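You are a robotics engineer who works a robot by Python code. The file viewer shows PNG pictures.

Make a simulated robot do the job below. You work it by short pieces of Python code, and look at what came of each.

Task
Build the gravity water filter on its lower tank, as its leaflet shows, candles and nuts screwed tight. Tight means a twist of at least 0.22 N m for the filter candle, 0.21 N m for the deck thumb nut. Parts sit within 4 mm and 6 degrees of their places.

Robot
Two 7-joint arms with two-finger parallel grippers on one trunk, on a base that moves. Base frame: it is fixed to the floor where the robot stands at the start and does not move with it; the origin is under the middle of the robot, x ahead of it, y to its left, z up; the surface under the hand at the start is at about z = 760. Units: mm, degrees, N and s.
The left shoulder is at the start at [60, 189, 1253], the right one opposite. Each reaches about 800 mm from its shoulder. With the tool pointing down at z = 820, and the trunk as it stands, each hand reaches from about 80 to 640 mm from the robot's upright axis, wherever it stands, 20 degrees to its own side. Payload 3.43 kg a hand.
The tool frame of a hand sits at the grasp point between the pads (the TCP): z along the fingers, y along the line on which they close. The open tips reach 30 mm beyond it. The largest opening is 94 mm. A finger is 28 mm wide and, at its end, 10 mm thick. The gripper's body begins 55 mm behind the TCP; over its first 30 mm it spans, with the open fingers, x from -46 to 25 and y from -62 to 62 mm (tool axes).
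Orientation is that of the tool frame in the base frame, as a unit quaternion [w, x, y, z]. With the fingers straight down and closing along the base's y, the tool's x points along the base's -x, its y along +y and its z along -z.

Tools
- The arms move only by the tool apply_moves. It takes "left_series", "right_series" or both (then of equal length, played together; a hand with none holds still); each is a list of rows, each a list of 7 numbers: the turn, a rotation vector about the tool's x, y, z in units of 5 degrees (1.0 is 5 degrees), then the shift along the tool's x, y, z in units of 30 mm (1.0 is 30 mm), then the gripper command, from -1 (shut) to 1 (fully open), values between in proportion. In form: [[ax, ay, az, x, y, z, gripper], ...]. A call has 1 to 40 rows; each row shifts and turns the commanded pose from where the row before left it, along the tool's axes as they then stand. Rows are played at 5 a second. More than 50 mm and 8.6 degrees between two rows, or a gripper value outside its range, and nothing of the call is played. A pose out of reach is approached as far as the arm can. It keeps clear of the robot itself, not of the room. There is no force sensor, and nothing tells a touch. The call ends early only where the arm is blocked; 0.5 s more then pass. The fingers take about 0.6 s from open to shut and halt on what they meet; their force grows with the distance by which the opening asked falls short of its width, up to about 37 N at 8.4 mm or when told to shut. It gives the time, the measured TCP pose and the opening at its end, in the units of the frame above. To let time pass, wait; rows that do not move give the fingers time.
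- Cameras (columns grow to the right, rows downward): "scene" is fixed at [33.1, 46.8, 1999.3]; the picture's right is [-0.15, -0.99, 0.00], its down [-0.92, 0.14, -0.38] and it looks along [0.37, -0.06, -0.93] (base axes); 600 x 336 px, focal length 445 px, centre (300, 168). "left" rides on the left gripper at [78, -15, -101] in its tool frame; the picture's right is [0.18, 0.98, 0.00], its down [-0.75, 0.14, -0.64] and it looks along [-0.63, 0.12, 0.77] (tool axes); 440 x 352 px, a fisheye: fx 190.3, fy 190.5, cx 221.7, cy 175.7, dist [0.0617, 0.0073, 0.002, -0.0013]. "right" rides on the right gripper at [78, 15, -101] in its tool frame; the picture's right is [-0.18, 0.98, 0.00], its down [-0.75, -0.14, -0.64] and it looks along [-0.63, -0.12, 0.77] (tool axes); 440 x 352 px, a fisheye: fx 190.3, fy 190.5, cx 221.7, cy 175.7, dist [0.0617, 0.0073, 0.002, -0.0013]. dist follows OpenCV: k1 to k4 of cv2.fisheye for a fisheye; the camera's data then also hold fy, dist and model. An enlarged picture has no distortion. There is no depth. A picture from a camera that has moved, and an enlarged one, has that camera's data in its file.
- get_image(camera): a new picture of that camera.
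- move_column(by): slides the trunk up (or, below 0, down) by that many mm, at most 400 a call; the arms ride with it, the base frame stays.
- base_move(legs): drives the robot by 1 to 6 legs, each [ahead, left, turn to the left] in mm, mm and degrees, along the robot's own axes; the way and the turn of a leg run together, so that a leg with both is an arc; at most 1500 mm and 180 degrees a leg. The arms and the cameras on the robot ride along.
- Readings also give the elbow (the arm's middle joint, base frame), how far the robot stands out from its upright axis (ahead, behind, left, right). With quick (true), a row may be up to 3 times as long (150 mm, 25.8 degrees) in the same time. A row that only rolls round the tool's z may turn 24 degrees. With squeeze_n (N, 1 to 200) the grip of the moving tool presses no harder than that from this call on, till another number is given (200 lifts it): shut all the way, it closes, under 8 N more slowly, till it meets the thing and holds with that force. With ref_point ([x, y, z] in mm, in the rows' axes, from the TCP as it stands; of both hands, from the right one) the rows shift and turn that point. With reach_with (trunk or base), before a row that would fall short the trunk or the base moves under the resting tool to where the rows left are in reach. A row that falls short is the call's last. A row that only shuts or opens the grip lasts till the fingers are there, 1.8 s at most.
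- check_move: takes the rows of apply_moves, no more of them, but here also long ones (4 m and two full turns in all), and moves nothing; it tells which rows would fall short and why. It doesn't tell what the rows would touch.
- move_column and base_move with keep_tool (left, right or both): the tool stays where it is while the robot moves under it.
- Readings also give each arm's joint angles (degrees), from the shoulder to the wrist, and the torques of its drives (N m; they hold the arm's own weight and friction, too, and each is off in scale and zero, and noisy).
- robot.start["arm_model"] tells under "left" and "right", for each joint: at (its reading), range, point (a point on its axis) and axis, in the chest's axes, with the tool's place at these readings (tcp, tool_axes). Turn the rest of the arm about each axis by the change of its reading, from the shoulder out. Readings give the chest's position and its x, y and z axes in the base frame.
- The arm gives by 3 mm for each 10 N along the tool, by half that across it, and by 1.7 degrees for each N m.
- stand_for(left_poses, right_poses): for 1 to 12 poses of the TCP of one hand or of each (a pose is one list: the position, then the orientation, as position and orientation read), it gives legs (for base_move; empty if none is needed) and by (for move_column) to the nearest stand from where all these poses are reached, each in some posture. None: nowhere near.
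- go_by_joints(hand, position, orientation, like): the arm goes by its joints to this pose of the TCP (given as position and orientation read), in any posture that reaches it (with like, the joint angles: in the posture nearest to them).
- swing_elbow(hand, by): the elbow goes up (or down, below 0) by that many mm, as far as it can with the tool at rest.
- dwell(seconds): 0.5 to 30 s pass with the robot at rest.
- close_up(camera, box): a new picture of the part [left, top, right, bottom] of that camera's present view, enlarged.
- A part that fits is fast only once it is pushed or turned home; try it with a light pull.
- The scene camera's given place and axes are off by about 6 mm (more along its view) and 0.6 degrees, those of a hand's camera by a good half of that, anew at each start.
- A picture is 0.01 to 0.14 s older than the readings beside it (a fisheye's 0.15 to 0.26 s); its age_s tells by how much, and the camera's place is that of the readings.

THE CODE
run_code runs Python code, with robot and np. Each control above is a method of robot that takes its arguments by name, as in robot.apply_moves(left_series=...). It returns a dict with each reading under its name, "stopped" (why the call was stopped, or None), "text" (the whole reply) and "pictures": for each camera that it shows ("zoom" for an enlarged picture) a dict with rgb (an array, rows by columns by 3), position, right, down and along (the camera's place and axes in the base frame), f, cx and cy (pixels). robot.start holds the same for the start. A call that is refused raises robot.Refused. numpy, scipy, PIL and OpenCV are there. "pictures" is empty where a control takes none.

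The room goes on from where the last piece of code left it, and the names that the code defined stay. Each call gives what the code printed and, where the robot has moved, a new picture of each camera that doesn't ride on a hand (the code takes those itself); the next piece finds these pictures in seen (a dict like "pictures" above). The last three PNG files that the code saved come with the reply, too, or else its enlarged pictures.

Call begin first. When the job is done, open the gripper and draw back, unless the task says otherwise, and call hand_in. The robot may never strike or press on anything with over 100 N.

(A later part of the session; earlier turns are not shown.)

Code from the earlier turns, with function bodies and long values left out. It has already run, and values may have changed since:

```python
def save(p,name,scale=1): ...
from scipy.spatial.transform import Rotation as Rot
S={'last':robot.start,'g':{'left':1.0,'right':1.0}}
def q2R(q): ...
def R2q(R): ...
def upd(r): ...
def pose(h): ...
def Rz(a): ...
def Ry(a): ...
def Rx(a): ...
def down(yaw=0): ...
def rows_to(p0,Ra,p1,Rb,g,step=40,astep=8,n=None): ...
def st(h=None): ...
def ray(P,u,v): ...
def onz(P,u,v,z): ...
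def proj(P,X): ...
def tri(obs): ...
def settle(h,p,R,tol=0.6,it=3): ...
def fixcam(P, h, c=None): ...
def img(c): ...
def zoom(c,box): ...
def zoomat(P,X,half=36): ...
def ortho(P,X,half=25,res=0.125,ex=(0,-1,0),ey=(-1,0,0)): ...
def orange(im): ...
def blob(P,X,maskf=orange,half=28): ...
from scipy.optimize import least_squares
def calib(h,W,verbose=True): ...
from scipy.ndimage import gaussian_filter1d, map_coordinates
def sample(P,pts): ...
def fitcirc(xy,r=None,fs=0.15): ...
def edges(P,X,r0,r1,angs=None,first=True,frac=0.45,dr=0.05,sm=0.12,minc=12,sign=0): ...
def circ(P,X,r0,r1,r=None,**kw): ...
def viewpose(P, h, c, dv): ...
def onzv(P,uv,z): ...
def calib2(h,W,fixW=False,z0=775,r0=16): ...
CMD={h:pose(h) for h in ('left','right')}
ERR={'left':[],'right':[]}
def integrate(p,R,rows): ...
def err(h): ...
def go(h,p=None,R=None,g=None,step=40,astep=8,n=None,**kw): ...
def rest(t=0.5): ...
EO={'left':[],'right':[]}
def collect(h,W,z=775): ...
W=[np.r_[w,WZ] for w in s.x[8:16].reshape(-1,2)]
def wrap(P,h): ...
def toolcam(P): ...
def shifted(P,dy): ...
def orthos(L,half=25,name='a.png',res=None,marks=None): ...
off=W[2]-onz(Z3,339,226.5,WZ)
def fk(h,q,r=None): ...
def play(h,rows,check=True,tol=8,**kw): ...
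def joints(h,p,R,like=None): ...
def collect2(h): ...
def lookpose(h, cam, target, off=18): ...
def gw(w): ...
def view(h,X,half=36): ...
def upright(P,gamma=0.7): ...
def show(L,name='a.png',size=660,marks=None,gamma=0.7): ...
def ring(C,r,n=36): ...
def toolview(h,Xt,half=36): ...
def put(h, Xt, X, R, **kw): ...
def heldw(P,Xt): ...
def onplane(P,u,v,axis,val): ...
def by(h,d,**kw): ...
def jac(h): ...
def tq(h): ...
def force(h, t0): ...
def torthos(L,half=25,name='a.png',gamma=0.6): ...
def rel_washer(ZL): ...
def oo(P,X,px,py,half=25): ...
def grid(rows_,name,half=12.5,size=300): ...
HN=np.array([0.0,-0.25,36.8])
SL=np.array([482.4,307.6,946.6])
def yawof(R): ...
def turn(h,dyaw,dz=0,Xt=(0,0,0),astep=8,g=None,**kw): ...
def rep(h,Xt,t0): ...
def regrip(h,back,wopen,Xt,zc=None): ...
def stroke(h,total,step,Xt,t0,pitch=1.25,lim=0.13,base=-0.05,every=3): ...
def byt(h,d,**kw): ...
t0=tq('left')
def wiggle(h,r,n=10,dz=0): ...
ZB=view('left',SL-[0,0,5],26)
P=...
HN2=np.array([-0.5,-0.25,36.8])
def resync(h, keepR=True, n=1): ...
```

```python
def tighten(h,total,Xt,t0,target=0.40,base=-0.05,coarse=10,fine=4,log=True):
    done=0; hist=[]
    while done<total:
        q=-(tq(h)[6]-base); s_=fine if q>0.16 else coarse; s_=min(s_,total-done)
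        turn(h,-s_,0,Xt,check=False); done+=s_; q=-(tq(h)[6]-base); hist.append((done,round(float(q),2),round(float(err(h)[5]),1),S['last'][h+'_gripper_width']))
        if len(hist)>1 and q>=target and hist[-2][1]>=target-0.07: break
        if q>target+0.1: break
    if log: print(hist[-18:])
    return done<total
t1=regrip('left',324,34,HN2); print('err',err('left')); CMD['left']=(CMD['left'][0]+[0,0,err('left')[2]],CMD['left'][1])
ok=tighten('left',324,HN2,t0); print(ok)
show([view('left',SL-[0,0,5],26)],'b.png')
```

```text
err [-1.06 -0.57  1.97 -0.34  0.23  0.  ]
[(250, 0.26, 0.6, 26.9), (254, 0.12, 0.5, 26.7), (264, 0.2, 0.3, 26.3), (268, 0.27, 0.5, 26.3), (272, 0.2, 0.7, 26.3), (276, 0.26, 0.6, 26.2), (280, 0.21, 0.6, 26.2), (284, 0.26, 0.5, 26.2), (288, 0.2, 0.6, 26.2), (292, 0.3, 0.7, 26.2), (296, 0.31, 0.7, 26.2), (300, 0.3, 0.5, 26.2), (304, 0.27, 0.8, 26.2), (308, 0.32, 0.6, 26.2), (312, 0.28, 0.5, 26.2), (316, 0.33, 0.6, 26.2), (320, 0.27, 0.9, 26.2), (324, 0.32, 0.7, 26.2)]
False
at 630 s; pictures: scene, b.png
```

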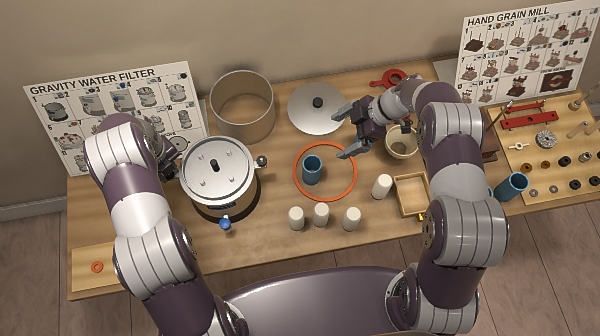

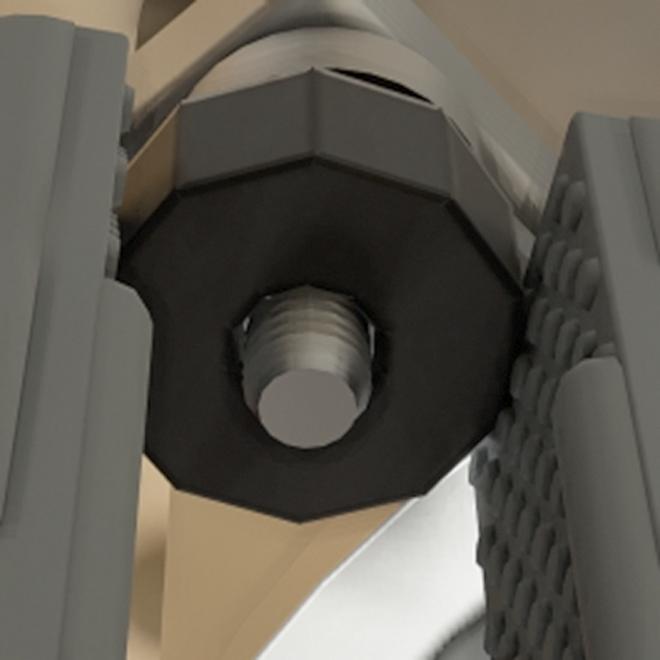

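```python
t1=regrip('left',144,34,HN2); print('err',err('left'))
L=[toolcam(toolview('left',[0,0,22],26))]
ok=tighten('left',100,HN2,t0,target=0.45,coarse=4); print(ok)
L.append(toolcam(toolview('left',[0,0,22],26)))
torthos([(T,[0,0,22]) for T in L],half=20)
```

```text
err [-0.91 -0.51  1.9   0.11  0.23  0.23]
[(4, 0.35, 0.7, 26.3), (8, 0.28, 1.0, 26.3), (12, 0.52, 1.1, 26.5), (16, 0.46, 1.1, 26.8)]
True
at 636 s; pictures: scene, a.png
```

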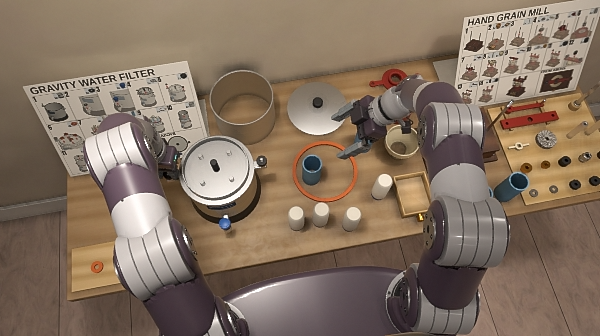

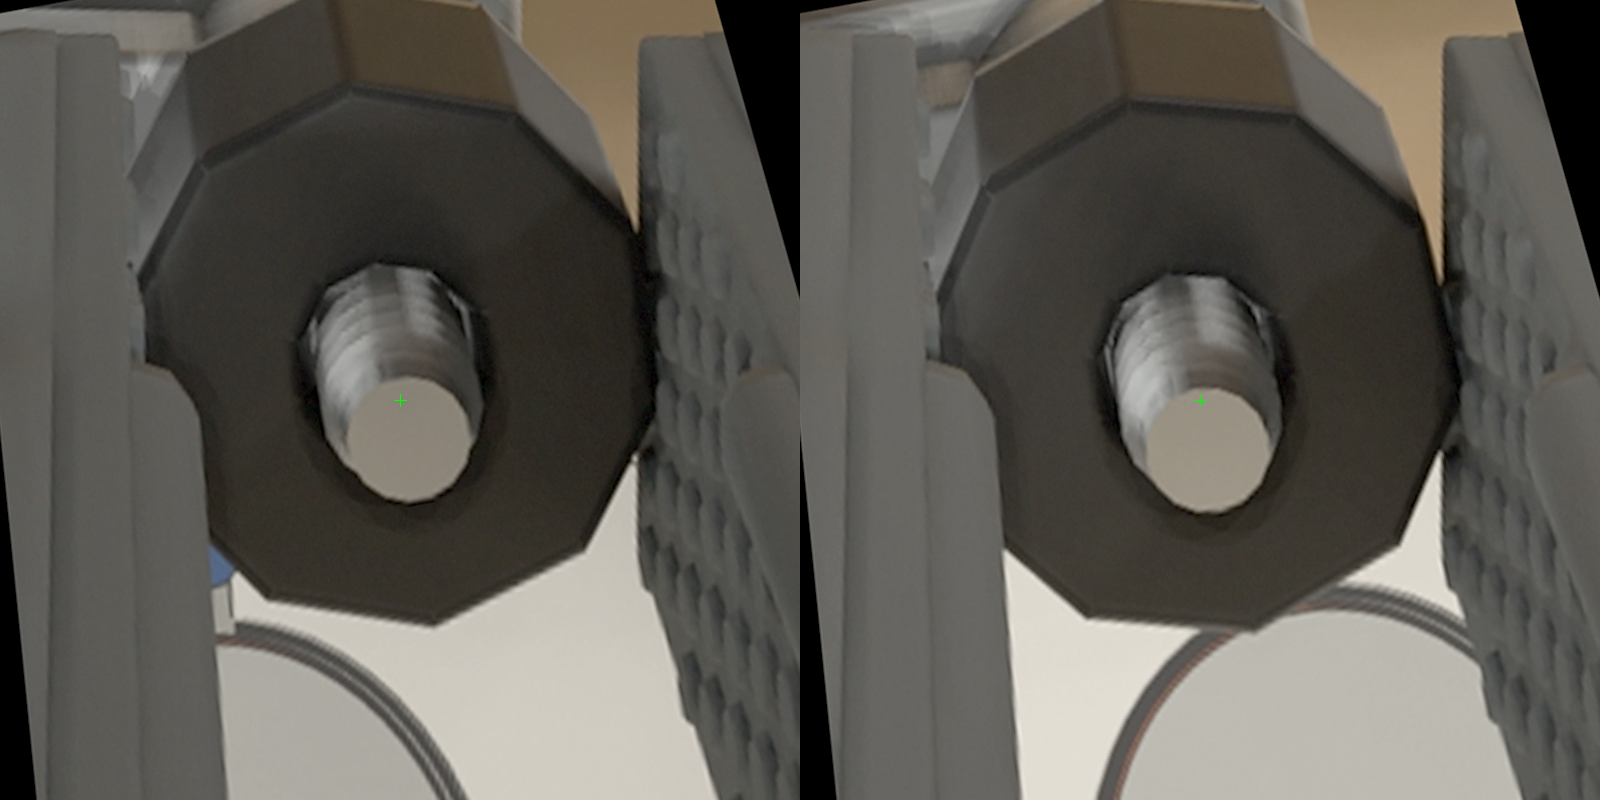

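```python
go('left',g=gw(36)); rest(); print(err('left'),force('left',t0)); by('left',[0,0,75],step=20); rest(); print(err('left')); resync('left')
def multi(h,pts,poses,half=24,g=None):
    out=[]
    for p,yaw in poses:
        go(h,p,down(yaw),g=g); rest(); P=img(h); out.append([zoomat(P,X,half) for X in pts]); print(err(h))
    return out
DS=[np.array([482.0+sx*36.8,187.0+sy*36.8,941.5]) for sx,sy in ((-1,1),(-1,-1),(1,-1),(1,1))]
M=multi('left',DS,[([490,187,1030],-70),([500,187,1030],0),([490,187,1030],70),([480,187,1030],150)],g=1)
def mfit(Ps,X,r0,r1,r=None,it=2,**kw):
    X=np.array(X,float)
    for _ in range(it):
        obs=[];rs=[]
        for P in Ps:
            try:
                C,rr,E,fr=circ(P,X,r0,r1,r=r,**kw)
                if fr>0.45: obs.append((P,*proj(P,C)[0])); rs.append(round(float(rr),2))
            except Exception as e: pass
        X,res=tri(obs)
    return X,res,rs
for i in range(4): print(mfit([m[i] for m in M],DS[i],3.2,7,frac=0.35,minc=8))
grid([[(m[i],X) for i,X in enumerate(DS)] for m in M],'b.png',size=250)
```

```text
[-0.9   1.26  1.    0.15  0.21  0.02] [ 0.62  0.16 -0.6 ]
[1.6  2.26 1.1  0.15 0.21 0.02]
[ 0.4  -2.4   0.2   0.13  0.19  0.52]
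[ 1.4  -1.3   1.9   0.11  0.11  0.23]
[-1.   -2.    0.4   0.19  0.13  0.21]
[-0.   -2.9   1.7  -0.11  0.03  0.34]
(array([446.31, 224.21, 943.11]), [0.45, 0.97, 1.19, 0.17], [4.97, 4.94, 4.93, 4.84])
(array([445.64, 150.39, 943.37]), [0.5, 0.9, 1.09, 0.24], [4.92, 4.94, 4.9, 4.92])
(array([519.4 , 149.74, 943.18]), [0.56, 0.89, 1.2, 0.21], [4.94, 4.94, 4.93, 4.95])
(array([520.09, 223.49, 943.07]), [0.66, 0.96, 1.24, 0.36], [4.98, 4.97, 4.97, 5.29])
at 650 s; pictures: scene, b.png
```

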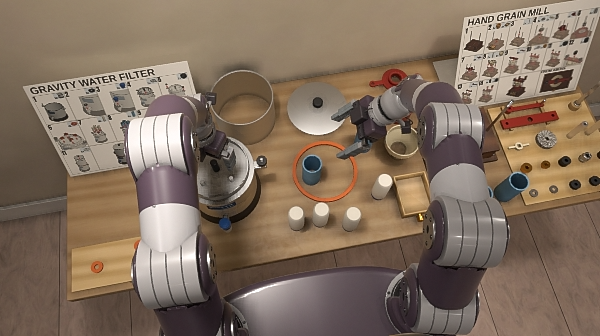

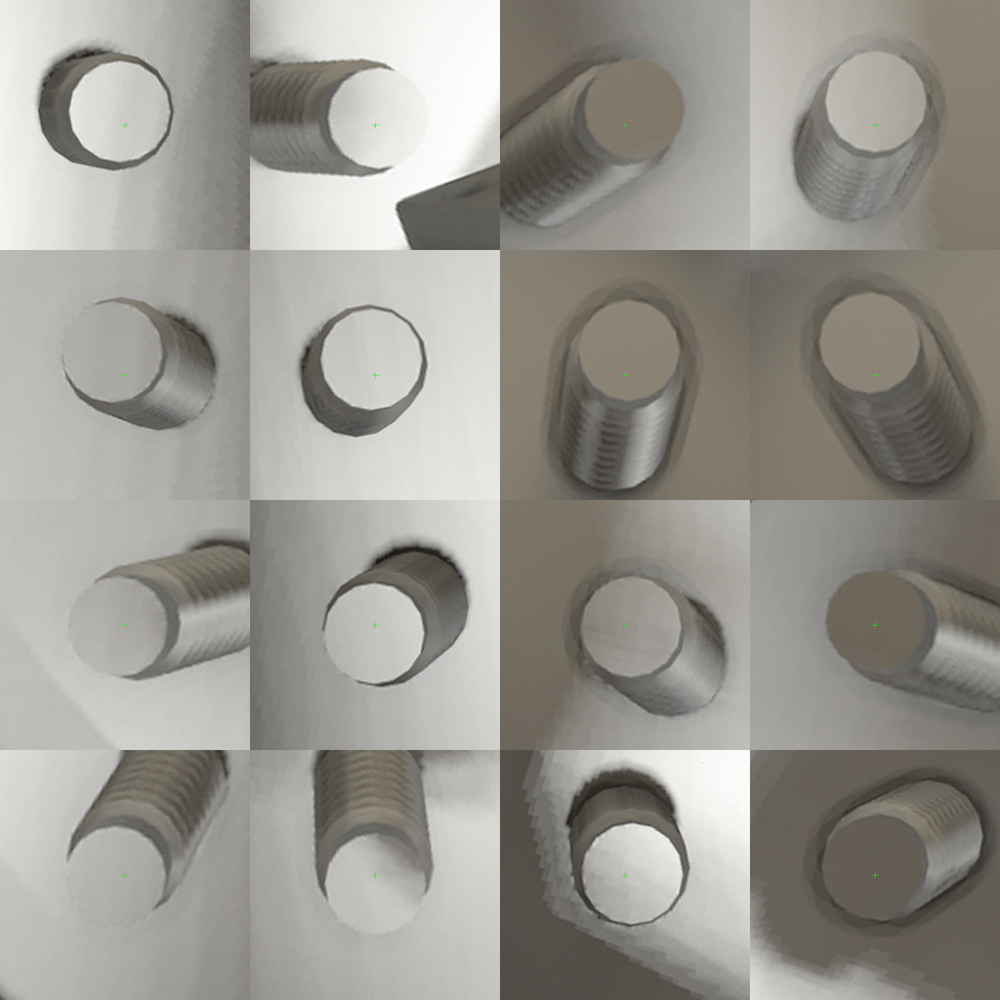

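```python
def trim(h,n=4):
    e=np.mean(ERR[h][-n:],0); CMD[h]=(CMD[h][0]+e[:3],Rot.from_rotvec(np.radians(e[3:])).as_matrix()@CMD[h][1]); ERR[h].clear(); return e
print(trim('left',4))
DS=[mfit([m[i] for m in M],DS[i],3.2,7,frac=0.35,minc=8)[0] for i in range(4)]
zc=np.mean([d[2] for d in DS]); DS=[np.r_[d[:2],zc] for d in DS]; TC=np.mean(DS,0); print(TC)
def washer_in_tool(h,z0,angs=None):
    T=toolcam(toolview(h,[0,0,z0],34))
    b=blob(T,[0,0,z0+2.5],half=26); X=np.r_[b[0][:2],z0]
    angs=np.r_[-50:50:3,130:230:3] if angs is None else angs
    C,r,E,fr=circ(T,X,12.5,20,angs=angs); C,r,E,fr=circ(T,C,r-2,r+2,angs=angs)
    cam=T['position']; C=cam+(C-cam)*15.94/r
    return C,r,fr,T
def pick_washer(w,yaw=0):
    h='left'
    go(h,[*w[:2],max(CMD[h][0][2],900)],down(yaw),g=gw(44)); go(h,[*w[:2],830],step=30); rest()
    Z=view(h,w,30); b=blob(Z,w); C,r,E,fr=circ(Z,b[0],12.5,20); print('seen',C,round(r,2),fr,'moved',C-w)
    assert fr>0.8 and np.linalg.norm(C-w)<4
    go(h,[*w[:2],803],step=12); rest(); Ct,r,fr,T=washer_in_tool(h,30,angs=np.r_[-60:60:3,120:240:3]); print('in tool',Ct,fr)
    assert fr>0.6 and abs(Ct[2]-30)<3
    byt(h,[Ct[0],Ct[1],Ct[2]-25.6]); go(h,g=-1,squeeze_n=20); rest(); print('w',S['last']['left_gripper_width'])
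    by(h,[0,0,40],step=15); rest(); Ct,r,fr,T=washer_in_tool(h,25.6); print('held',Ct,r,fr,S['last']['left_gripper_width'])
    return Ct,T
go('left',[420,300,1030],down(0))
Ct,T=pick_washer(W[3])
show([T],marks=[ring(Ct,15.94),ring(Ct+[0,0,5],15.94),ring(Ct,7.2)],size=880)
```

```text
[ 0.2  -2.33  1.33  0.05  0.11  0.34]
[482.86 186.96 943.19]
seen [353.81 360.28 773.32] 15.95 0.9888888888888889 moved [ 0.94 -1.89 -0.  ]
in tool [-2.33 -3.49 28.09] 1.0
w 30.2
held [ 8.11 -1.52 14.97] 17.41989926898373 0.7941176470588235 30.2
at 663 s; pictures: scene, a.png
```

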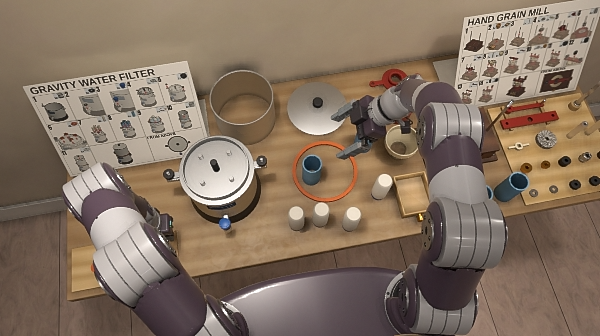

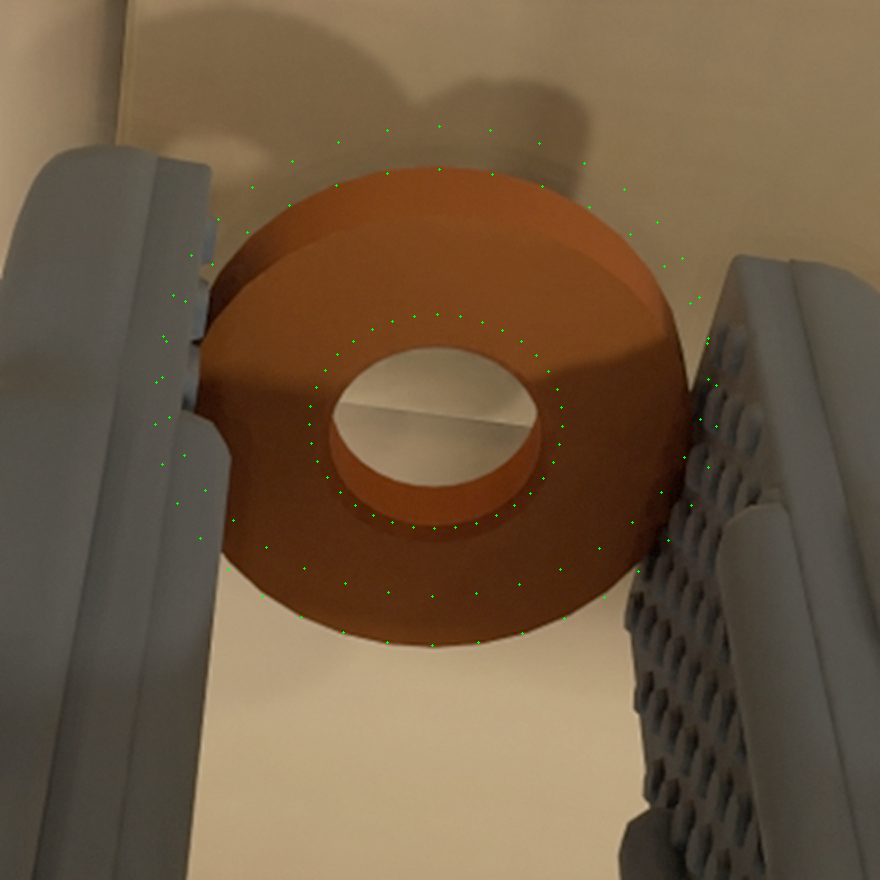

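```python
print(np.array(ERR['left']))
def lastedge(P,X,r0,r1,angs,maskf):
    a=np.radians(angs); rs=np.arange(r0,r1,0.04); D=np.c_[np.cos(a),np.sin(a),0*a]
    pts=np.array(X,float)+D[:,None,:]*rs[None,:,None]; col,ok=sample(P,pts)
    f=maskf(col); g=-gaussian_filter1d(f,3,axis=1,order=1,mode='nearest'); out=[]
    for i in range(len(a)):
        if ok[i].all(): out.append(pts[i,np.argmax(g[i])])
    return proj(P,np.array(out))
redness=lambda c:(c[...,0]-c[...,1])/(c.sum(-1)+30)
def cylfit(T,X,r,t,maskf=redness,span=3,near=np.r_[-50:51:3],far=np.r_[135:226:3],fit_t=False):
    X=np.array(X,float)
    for it in range(2):
        un=lastedge(T,X+[0,0,t],r-span,r+span,near,maskf); uf=lastedge(T,X,r-span,r+span,far,maskf)
        def res(x):
            tt=x[3] if fit_t else t
            return np.r_[np.hypot(*(onzv(T,un,x[2]+tt)[:,:2]-x[:2]).T)-r,np.hypot(*(onzv(T,uf,x[2])[:,:2]-x[:2]).T)-r]
        s=least_squares(res,np.r_[X,t],loss='cauchy',f_scale=0.1); X=s.x[:3]
    return X,s.x[3],float((np.abs(s.fun)<0.2).mean())
for t_ in (5,5.5,6): print(t_,cylfit(T,[0,0,25],15.94,t_))
print(cylfit(T,[0,0,25],15.94,5.5,fit_t=True))
for i,Z,uv,kk in EO['left'][:6]:
    TT=toolcam(Z); X=Z['Rt'].T@(W[i]-Z['pt']); C,r,E,fr=circ(TT,onz(TT,*uv.mean(0),X[2]),13,19); cam=TT['position']; C=cam+(C-cam)*15.94/r
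    a0=np.degrees(np.arctan2(*(cam-C)[1::-1])); un=lastedge(TT,C+[0,0,5],13,19,np.r_[-30:31:3]+a0,redness)
    print(C,least_squares(lambda t:np.hypot(*(onzv(TT,un,C[2]+t[0])[:,:2]-C[:2]).T)-15.94,[5.],loss='cauchy',f_scale=0.1).x)
```

```text
[[-1.3   0.1  -1.   -0.11 -0.23 -0.11]
 [-2.87  0.23 -1.1  -0.23 -0.23  0.11]
 [-1.87  1.83 -2.4  -0.34 -0.    0.11]
 [-0.57  1.13 -2.5  -0.23 -0.11  0.11]
 [-1.    1.12 -2.01 -0.23 -0.11  0.11]
 [-0.5   1.12 -2.11  0.23  0.    0.11]
 [-0.4   1.72 -1.51  0.23  0.    0.11]]
5 (array([ 1.32, -0.21, 23.7 ]), np.float64(5.0), 1.0)
5.5 (array([ 0.69, -0.08, 24.5 ]), np.float64(5.5), 1.0)
6 (array([ 0.08,  0.05, 25.26]), np.float64(6.0), 1.0)
(array([ 0.19,  0.02, 25.12]), np.float64(5.89565872338586), 1.0)
[72.02 87.83 77.34] [5.71]
[ 30.17 -28.85  76.86] [5.49]
[  27.85 -106.88   77.06] [5.65]
[-0.89 55.66 75.  ] [5.71]
[ 61.52 -51.38  74.88] [4.89]
[-32.73  25.23 125.37] [5.61]
at 663 s; pictures: none, as the robot has not moved
```

```python
CMD['left']=(CMD['left'][0]+[-0.5,0.9,-1.4],CMD['left'][1]); ERR['left'].clear()
def washer_held(h):
    T=toolcam(toolview(h,[0,0,26],34)); X,t,fr=cylfit(T,[0,0,25],15.94,5.85); return X+[0,0,5.85],fr,T
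def locate(h,refs,half=20,P=None,verbose=True,keep=None):
    # correct the hand's place by known horizontal circles (X, r); returns the corrected picture P
    P=img(h) if P is None else P; obs=[]
    for X,r in refs:
        u,v=proj(P,X)[0]
        if not(22<u<418 and 20<v<210): continue
        Z=zoomat(P,X,half)
        try:
            C,rr,E,fr=circ(Z,X,r-2.2,r+2.2,frac=0.35,minc=6); C,rr,E,fr=circ(Z,C,r-0.9,r+0.9,frac=0.35,minc=6)
        except Exception as e: continue
        good=len(E)>38 and abs(rr-r)<0.2
        if verbose: print('   ref',np.round(X[:2]),np.round(C-X,2)[:2],round(rr,2),len(E),good)
        if keep is not None: keep.append(Z)
        if good: obs.append((X,ray(Z,*proj(Z,C)[0])))
    A=np.eye(3)/0.8**2; b=np.zeros(3)
    for X,(o,d) in obs:
        Mx=(np.eye(3)-np.outer(d,d))/0.12**2; A+=Mx; b+=Mx@(X-o)
    dl=np.linalg.solve(A,b); Q=dict(P); Q['position']=P['position']+dl; Q['tcp']=P['tcp']+dl; Q['n']=len(obs); Q['dl']=dl
    return Q
HWo,fr,T=washer_held('left'); print(HWo,fr)
go('left',[353,361,1030],step=30); go('left',[*DS[2][:2],1030],down(-45),step=30)
put('left',HWo,DS[2]+[0,0,4],down(-45),step=12); rest(); t0=tq('left')
K=[];Q=locate('left',[(d,4.95) for d in DS],keep=K); print(Q['n'],Q['dl'],heldw(Q,HWo)-DS[2])
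show([zoomat(Q,DS[2],30)]+K,size=440,marks=[ring(d,4.95,12) for d in DS]); save(Q,'b.png',2)
```

```text
[ 0.2  -0.02 31.01] 1.0
   ref [446. 150.] [ 0.1  -0.38] 5.04 83 True
   ref [519. 150.] [ 0.83 -0.89] 4.29 69 False
   ref [520. 223.] [ 0.01 -0.59] 4.92 90 True
2 [-0.12  0.5   0.24] [-1.03 -0.21  4.46]
at 669 s; pictures: scene, a.png, b.png
```

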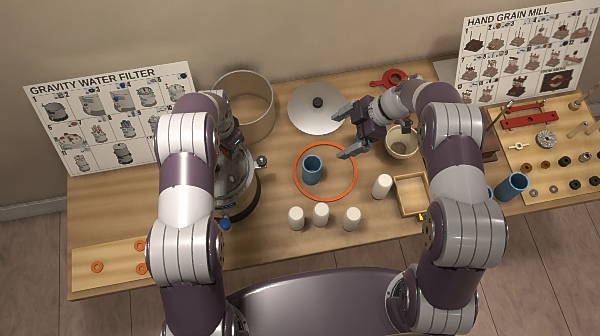

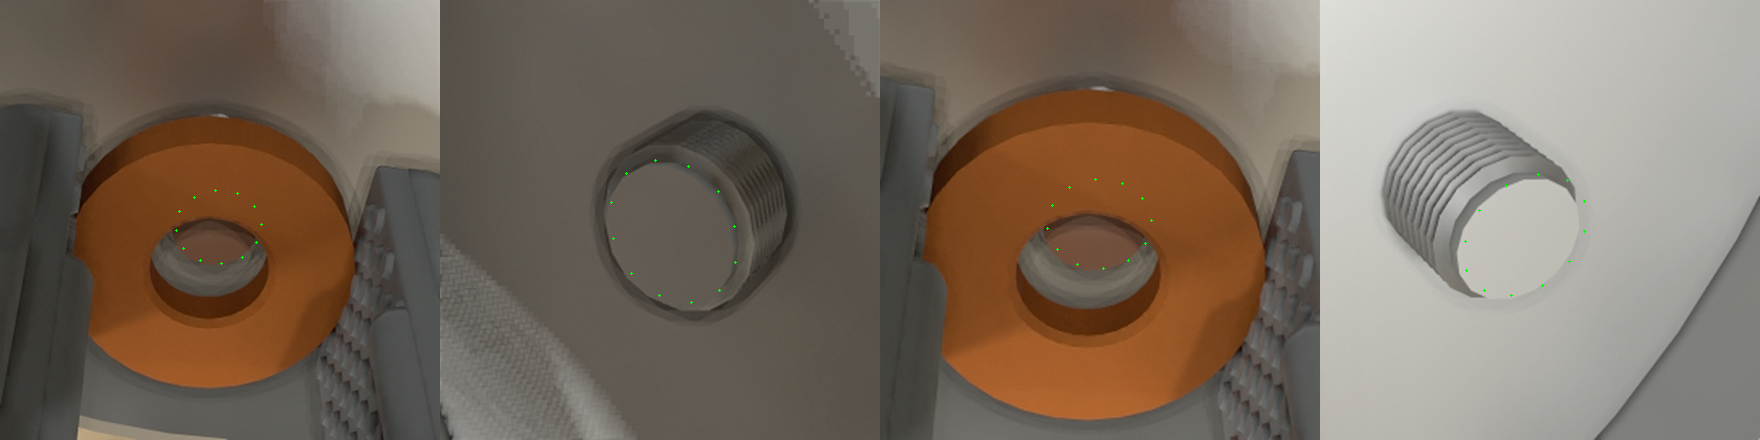

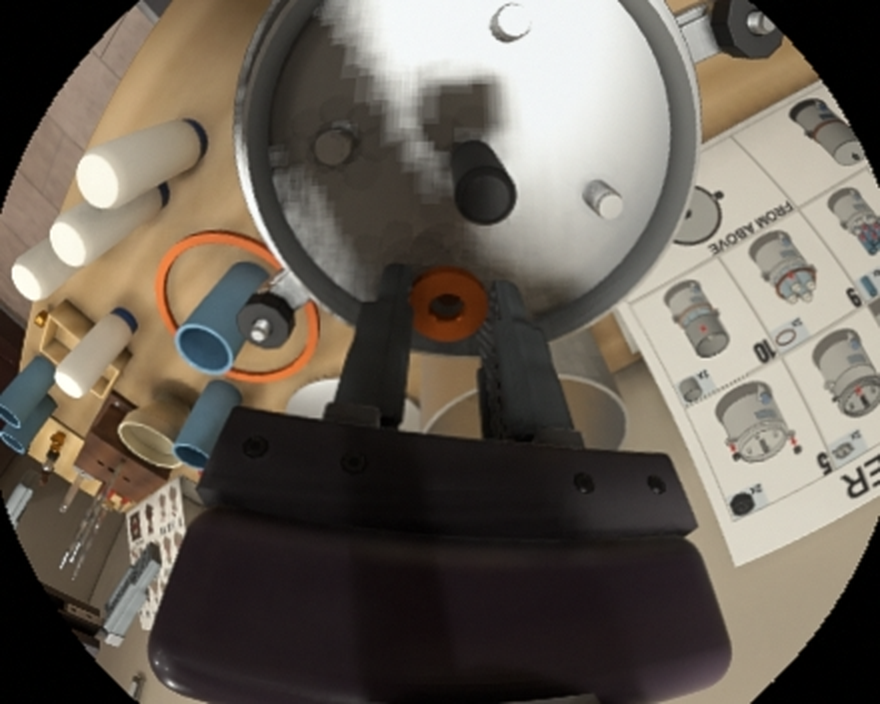

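```python
def servo(h,Xt,target,refs,gap=2.0,tol=0.35,n=5):
    for i in range(n):
        Q=locate(h,refs,verbose=False); d=heldw(Q,Xt)-target-[0,0,gap]; print('  servo',Q['n'],d)
        if np.hypot(*d[:2])<tol and abs(d[2])<1.5: break
        by(h,-d*[0.8,0.8,1]); rest()
    return d
def press_in(h,Xt,target,refs,depth,t0,step=1.5,fmax=4.5,tries=(0.7,1.1,1.5)):
    tries=list(tries)
    for i in range(40):
        Q=locate(h,refs,verbose=False); d=heldw(Q,Xt)-target; F=force(h,t0); print('  in',Q['n'],d,'F',F)
        if d[2]<=-depth: return True
        if F[2]>fmax:
            if not tries: return False
            wiggle(h,tries.pop(0)); rest()
        else:
            by(h,[0,0,-(step if d[2]>-2.5 else 2.5)]); rest()
    return False
refs=lambda i:[(d,4.95) for j,d in enumerate(DS) if j!=i]
servo('left',HWo,DS[2],refs(2)); t0=tq('left')
ok=press_in('left',HWo,DS[2],refs(2),10,t0); print(ok)
if ok:
    go('left',g=gw(41)); rest(); by('left',[0,0,55],step=20); rest()
show([view('left',DS[2]-[0,0,8],26)])
```

```text
servo 2 [-1.02 -0.2   2.43]
  servo 2 [-0.21 -0.33 -0.13]
  servo 2 [-0.14 -0.32 -0.16]
  in 2 [-0.14 -0.31  1.83] F [-0. -0. -0.]
  in 2 [-0.09 -0.78  0.98] F [-0.26  0.15  0.37]
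  in 2 [-0.07 -0.78 -1.  ] F [-0.5   0.12  0.8 ]
  in 2 [ 0.23 -1.01 -2.73] F [-0.36  0.17  0.58]
  in 2 [ 0.45  0.02 -4.8 ] F [-0.17  0.16  0.44]
  in 2 [ 0.39 -0.13 -7.84] F [-0.13  0.03  0.29]
  in 2 [  0.08  -0.33 -10.26] F [ 0.28  0.1  -0.22]
True
at 680 s; pictures: scene, a.png
```

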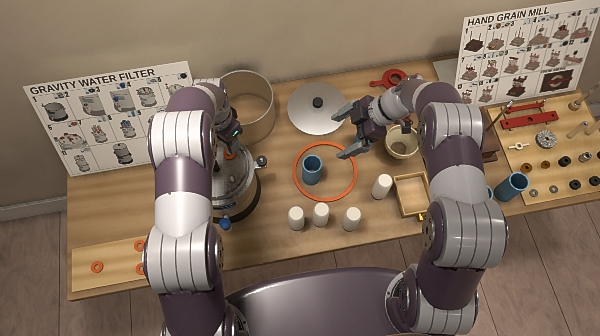

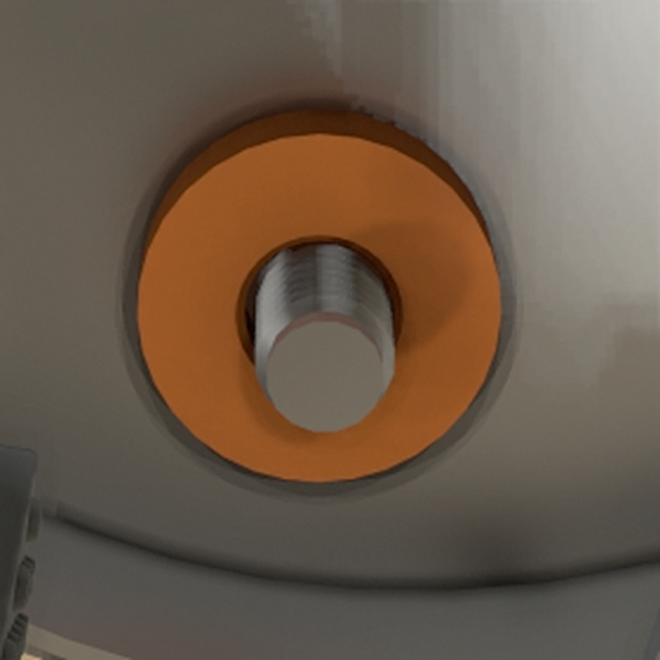

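```python
def pick_washer(w,yaw=0):
    h='left'
    go(h,[*w[:2],1000],down(yaw),g=gw(44)); go(h,[*w[:2],830],step=30); rest()
    Z=view(h,w,30); b=blob(Z,w); C,r,E,fr=circ(Z,b[0],12.5,20); print('seen',C,round(r,2),fr,'moved',C-w)
    assert np.linalg.norm(b[0]-w)<5 and b[2]>0.97
    go(h,[*C[:2],805],step=12); rest(); T=toolcam(toolview(h,[0,0,32],34)); b=blob(T,[0,0,35],half=26)
    Ct,t,fr=cylfit(T,np.r_[b[0][:2],32],15.94,5.85); print('in tool',Ct,fr)
    assert fr>0.8 and abs(Ct[2]-32)<3.5
    byt(h,[Ct[0],Ct[1],Ct[2]-25.2]); go(h,g=-1,squeeze_n=20); rest()
    by(h,[0,0,40],step=15); rest(); Xt,fr,T=washer_held(h); print('held',Xt,fr,S['last']['left_gripper_width'])
    assert fr>0.8 and S['last']['left_gripper_width']>28
    return Xt
def place_washer(Xt,i,yaw):
    h='left'
    go(h,[*CMD[h][0][:2],1030],step=30); go(h,[*DS[i][:2],1030],down(yaw),step=30)
    put(h,Xt,DS[i]+[0,0,4],down(yaw),step=12); rest()
    Xt,fr,T=washer_held(h); print('held',Xt,fr); assert fr>0.8
    servo(h,Xt,DS[i],refs(i)); t0=tq(h)
    ok=press_in(h,Xt,DS[i],refs(i),10,t0); print(ok); assert ok
    go(h,g=gw(41)); rest(); by(h,[0,0,55],step=20); rest(); Z=view(h,DS[i]-[0,0,8],26); go(h,[*CMD[h][0][:2],1030]); return Z
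go('left',[*CMD['left'][0][:2],1030])
Xt=pick_washer(W[2]); Zw=place_washer(Xt,3,45); show([Zw])
```

```text
seen [349.96 437.78 773.32] 15.96 0.9888888888888889 moved [-0.76 -2.24 -0.  ]
in tool [-2.33 -0.99 32.29] 1.0
held [ 0.9   0.02 30.72] 1.0 30.2
held [ 1.11 -0.04 30.23] 1.0
  servo 2 [-1.48 -0.39  3.36]
  servo 1 [ 0.15 -0.62 -0.1 ]
  servo 2 [ 0.89  0.27 -0.61]
  servo 2 [-0.26 -0.35 -0.33]
  servo 2 [-0.28 -0.32 -0.36]
  in 2 [-0.23  0.31  2.21] F [-0. -0. -0.]
  in 2 [0.32 0.36 0.78] F [-0.18 -0.04  0.36]
  in 1 [0.98 0.61 0.08] F [-0.11  0.01  0.16]
  in 1 [ 0.41  0.46 -1.31] F [ 0.07 -0.03 -0.08]
  in 2 [-0.01  0.1  -3.03] F [ 0.44 -0.13 -0.7 ]
  in 2 [ 0.15  0.08 -6.13] F [ 0.05 -0.02 -0.01]
  in 2 [ 0.37  0.09 -8.04] F [-0.15 -0.07  0.26]
  in 2 [  0.22  -0.17 -10.47] F [-0.18 -0.12  0.37]
True
at 712 s; pictures: scene, a.png
```

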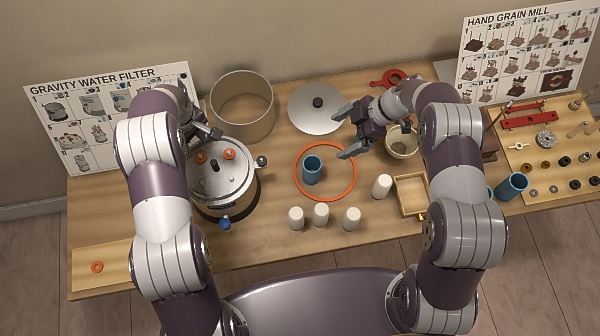

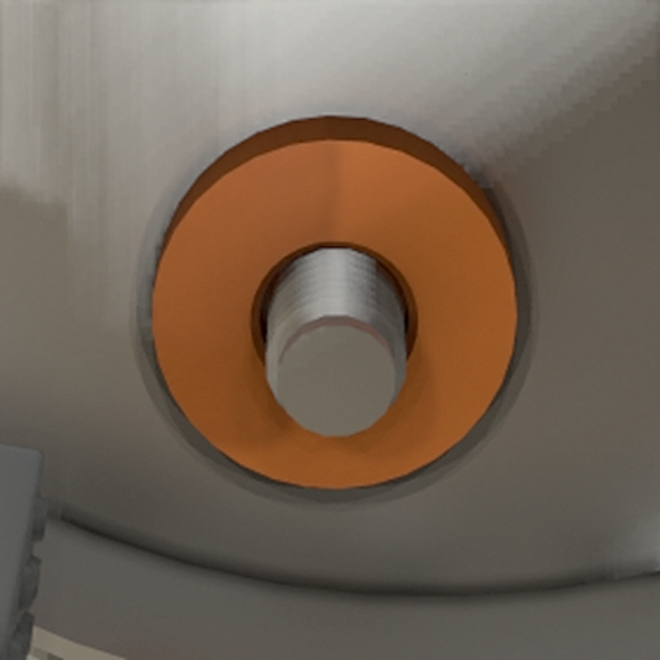

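```python
go('left',[400,330,1030],down(0))
Xt=pick_washer(W[1]); Zw=place_washer(Xt,0,135); show([Zw])
```

```text
seen [286.89 434.28 773.32] 15.98 1.0 moved [ 0.97 -2.1  -0.  ]
in tool [-0.16  0.04 32.43] 1.0
held [-0.03  0.01 31.19] 1.0 31.1
held [ 0.36 -0.08 30.35] 1.0
  servo 2 [-0.9   0.55  3.32]
  servo 2 [0.27 0.25 0.45]
  servo 2 [ 0.05 -0.75 -0.46]
  servo 2 [ 0.05 -0.71 -0.43]
  servo 2 [ 0.6   0.66 -0.29]
  in 2 [ 0.26 -0.5   2.78] F [-0. -0. -0.]
  in 2 [-0.79 -0.21  2.06] F [-0.24  0.07  0.39]
  in 2 [-0.25  0.05  0.74] F [-0.24  0.23  0.46]
  in 2 [-0.8   0.02 -0.44] F [-0.21  0.2   0.33]
  in 2 [-0.55 -0.72 -1.95] F [0.28 0.34 0.02]
  in 2 [-0.54 -0.53 -3.95] F [-0.26  0.1   0.47]
  in 2 [-0.57 -0.75 -6.66] F [-0.34  0.11  0.68]
  in 2 [-0.43  0.16 -8.93] F [-0.21  0.06  0.51]
  in 2 [ -0.43   0.07 -11.87] F [-0.22  0.09  0.34]
True
at 747 s; pictures: scene, a.png
```

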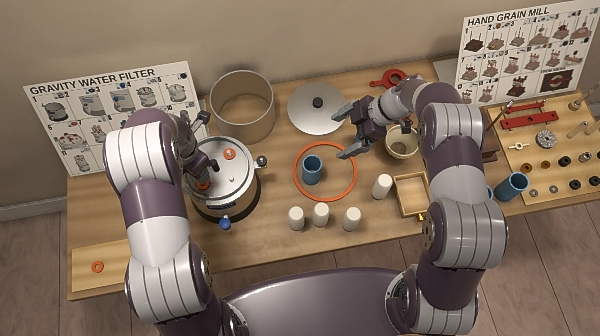

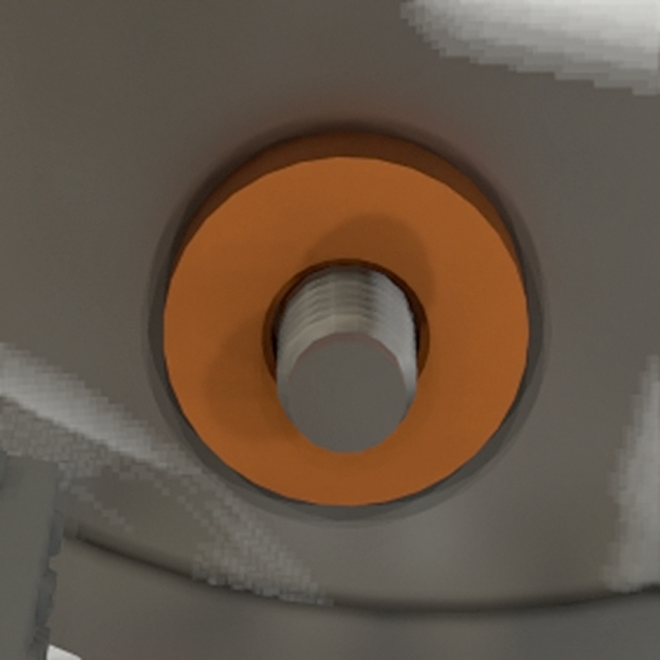

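```python
go('left',[400,330,1030],down(0))
Xt=pick_washer(W[0]+[0,-2,0]); Zw=place_washer(Xt,1,-135)
go('left',[500,187,1040],down(0),g=1); rest(); Za=view('left',TC,100); show([Zw,Za])
```

```text
seen [310.04 552.73 773.32] 16.02 1.0 moved [ 0.9  -1.93 -0.  ]
in tool [ 0.94  0.19 32.32] 0.9846153846153847
held [-0.79  0.   30.94] 1.0 31.0
held [-0.46 -0.08 30.27] 1.0
  servo 2 [-0.81  0.8   2.19]
  servo 2 [0.4  0.47 0.47]
  servo 2 [ 0.33 -0.11 -0.55]
  in 2 [ 0.33 -0.11  1.45] F [-0. -0. -0.]
  in 2 [ 0.33 -0.4   0.57] F [ 0.29 -0.05 -0.64]
  in 2 [-0.42 -0.82 -1.14] F [ 0.33  0.24 -0.53]
  in 2 [-0.33 -0.63 -2.17] F [ 1.56  0.44 -2.68]
  in 2 [-0.39 -0.68 -4.09] F [ 0.6   0.59 -0.76]
  in 2 [-0.08 -0.78 -6.23] F [ 0.6   0.33 -1.04]
  in 2 [-0.06 -0.92 -9.04] F [ 1.11  0.32 -1.04]
  in 2 [ -0.18  -1.02 -11.83] F [ 1.04  0.36 -1.28]
True
at 786 s; pictures: scene, a.png
```

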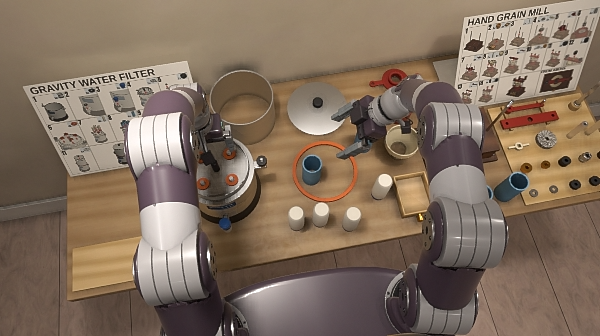

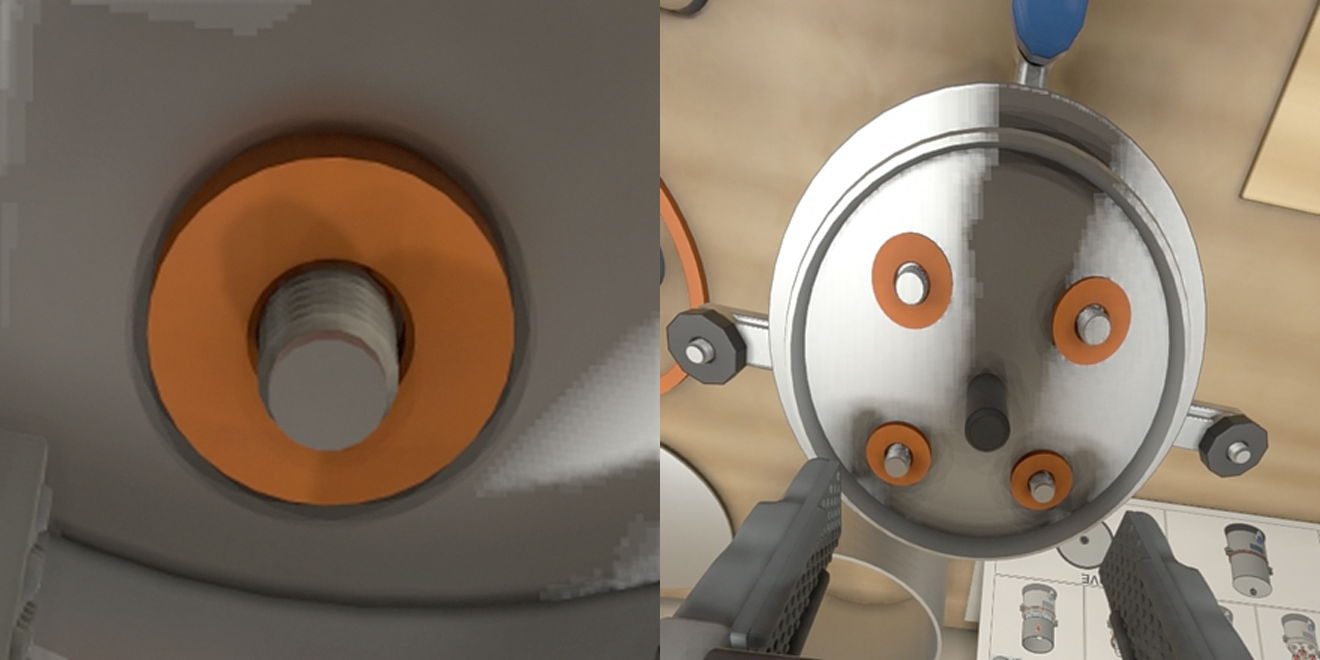

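```python
CMD['right']=pose('right')
go('right',[400,-250,1120],down(30)); go('right',[250,-480,1130],down(0)); st('right')
go('left',[380,187,1080]); 
r=upd(robot.move_column(by=60)); print(r['text'])
for h in ('left','right'): CMD[h]=(CMD[h][0]+[0,0,60],CMD[h][1]); print(err(h))
go('left',[330,330,1120]); rest()
Z2=zoom('scene',[270,110,440,240]); save(Z2,'a.png',2)
for u,v in [(297,532),(428,513),(592,535),(754,363)]: print(onz(Z2,u/2,v/2,880)+off)
```

```text
right t 790.7 p [ 250.8 -480.8 1131.1] yaw 0.2 z [0.004, -0.002, -1.0] w 93.5 j [57.0, -0.2, 44.7, 92.7, 0.1, 42.5, -57.4] tq [-0.19, -8.82, -9.17, -5.0, -0.06, -0.02, -0.05] stop None
t: 793.4
left_position: [381.0, 186.4, 1139.1]
left_orientation: [0.0, 0.0, 1.0, 0.0]
left_gripper_width: 93.9
left_joint angles: [-0.2, 7.2, 36.0, 106.9, 0.1, 29.7, 0.0]
left_joint torques: [-0.09, -11.22, -5.98, -3.5, 0.01, 0.08, -0.04]
left_elbow: [216.1, 189.1, 1559.8]
right_position: [248.8, -480.4, 1190.5]
right_orientation: [0.002, -0.002, 1.0, -0.001]
right_gripper_width: 93.5
right_joint angles: [57.0, -1.1, 43.9, 92.7, 0.1, 44.1, -57.3]
right_joint torques: [0.32, -8.28, -8.82, -5.41, -0.02, -0.02, -0.13]
right_elbow: [132.2, -298.4, 1565.1]
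trunk travel left (down, up): [-888.0, 102.0]
robot x, y, heading: [-2.9, 3.5, 0.1]
stands out: [426.0, 230.0, 254.0, 542.0]
chest position: [2.2, -1.8, 1312.6]
chest axes: [[1.0, 0.0, -0.001], [0.0, 1.0, 0.0007], [0.001, -0.0007, 1.0]]
[ 1.  -0.6 -0.9 -0.   0.  -0. ]
[-1.2  -0.4   0.5  -0.11 -0.23  0.23]
[348.43  -2.29 880.  ]
[348.42 -69.3  880.  ]
[ 324.73 -149.14  880.  ]
[ 403.12 -250.27  880.  ]
at 795 s; pictures: scene, a.png
```

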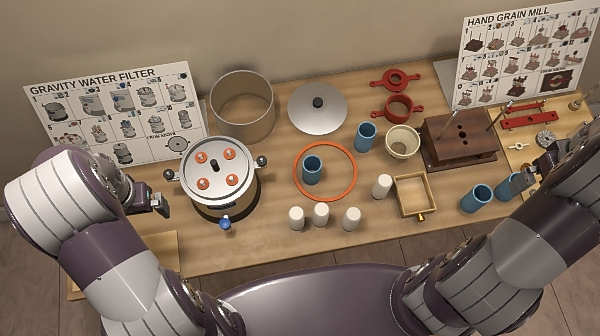

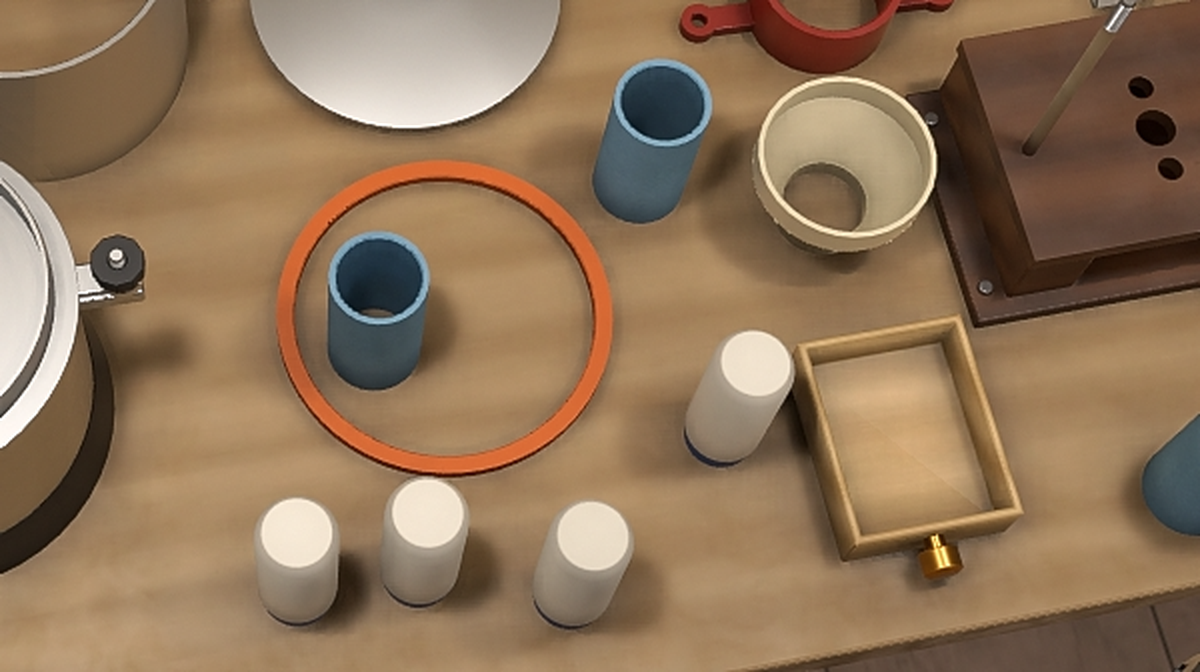

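```python
CD=[onz(Z2,u/2,v/2,880)+off for u,v in [(297,532),(428,513),(592,535),(754,363)]]
go('left',[350,100,1080])
M=multi('left',CD,[([400,-40,990],0),([380,-110,990],-70),([380,-90,990],45)],half=30,g=1)
grid([[(m[i],X) for i,X in enumerate(CD)] for m in M],'b.png',half=35,size=300)
save(img('left'),'a.png',2); st('left')
```

```text
[-0.4  -2.5  -1.5   0.   -0.11 -0.  ]
[ 0.1   0.8  -1.3  -0.07 -0.09 -0.21]
[ 1.1   0.6  -0.3   0.26 -0.02 -0.08]
left t 806.9 p [381.1 -89.4 989.7] yaw 44.9 z [0.0, 0.004, -1.0] w 93.9 j [-41.0, 44.3, 34.3, 75.4, -0.3, 26.0, 86.1] tq [-0.04, -17.4, -6.33, -3.2, 0.0, -0.03, -0.08] stop None
at 807 s; pictures: scene, b.png, a.png
```

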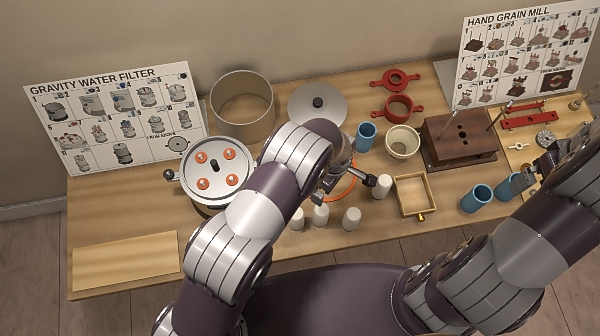

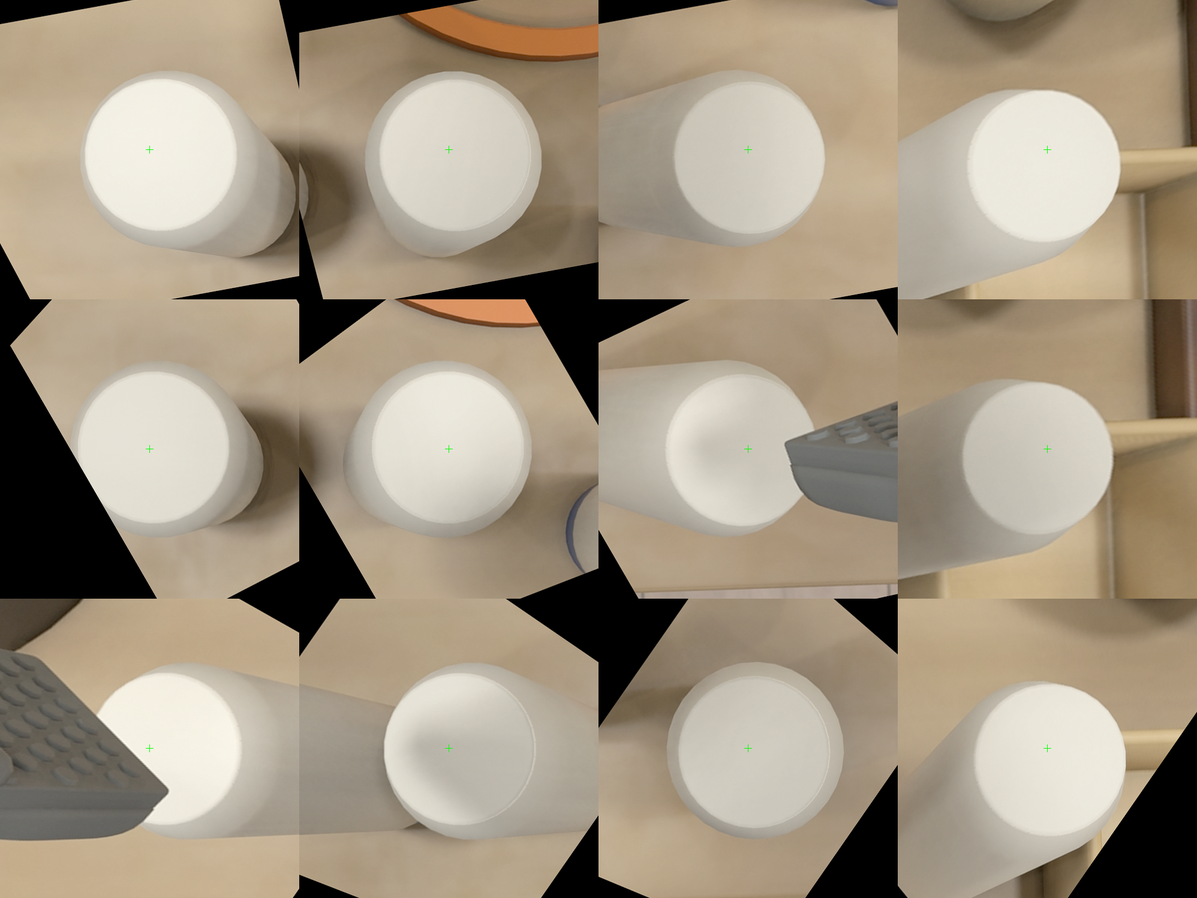

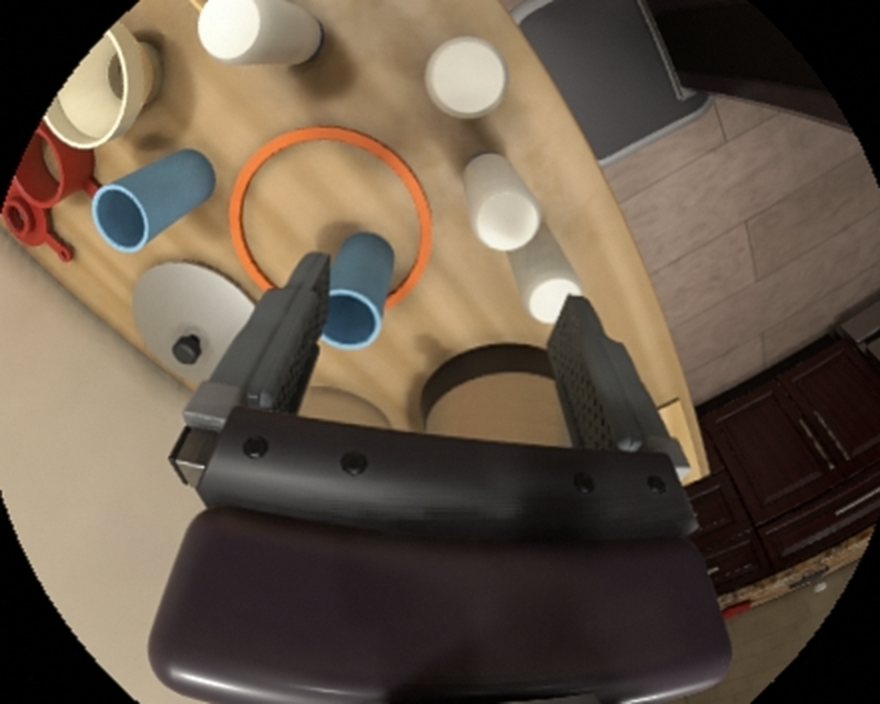

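```python
CD2=[]
for i in range(4):
    X,res,rs=mfit([m[i] for m in M],CD[i]+[-1,-1,0],14,21.5,frac=0.3,minc=5,sm=0.2); print(X,res,rs); CD2.append(X)
zt=np.mean([c[2] for c in CD2]); print(zt)
c=CD2[0]
go('left',[*c[:2],960],down(0),g=gw(60)); rest(); Za=view('left',c,40); print(Za['tcp'])
C,r,E,fr=circ(Za,np.r_[c[:2],zt],15,20.5,frac=0.3,minc=5,sm=0.2); print(C,r,fr)
show([Za],marks=[ring(np.r_[c[:2],zt],17.7)])
```

```text
[348.59  -2.91 875.47] [1.01, 0.75, 0.28] [18.08, 18.05, 18.07]
[348.29 -70.29 877.16] [0.98, 0.75, 0.25] [17.96, 17.71, 17.59]
[ 323.51 -150.54  875.97] [0.8, 0.58, 0.23] [17.97, 17.69, 18.04]
[ 401.79 -252.99  875.67] [1.09, 0.9, 0.23] [17.68, 17.92, 18.06]
876.0664436609031
[347.9   -1.7  959.44]
[346.33  -2.49 876.07] 17.53585613104188 0.7111111111111111
at 809 s; pictures: scene, a.png
```

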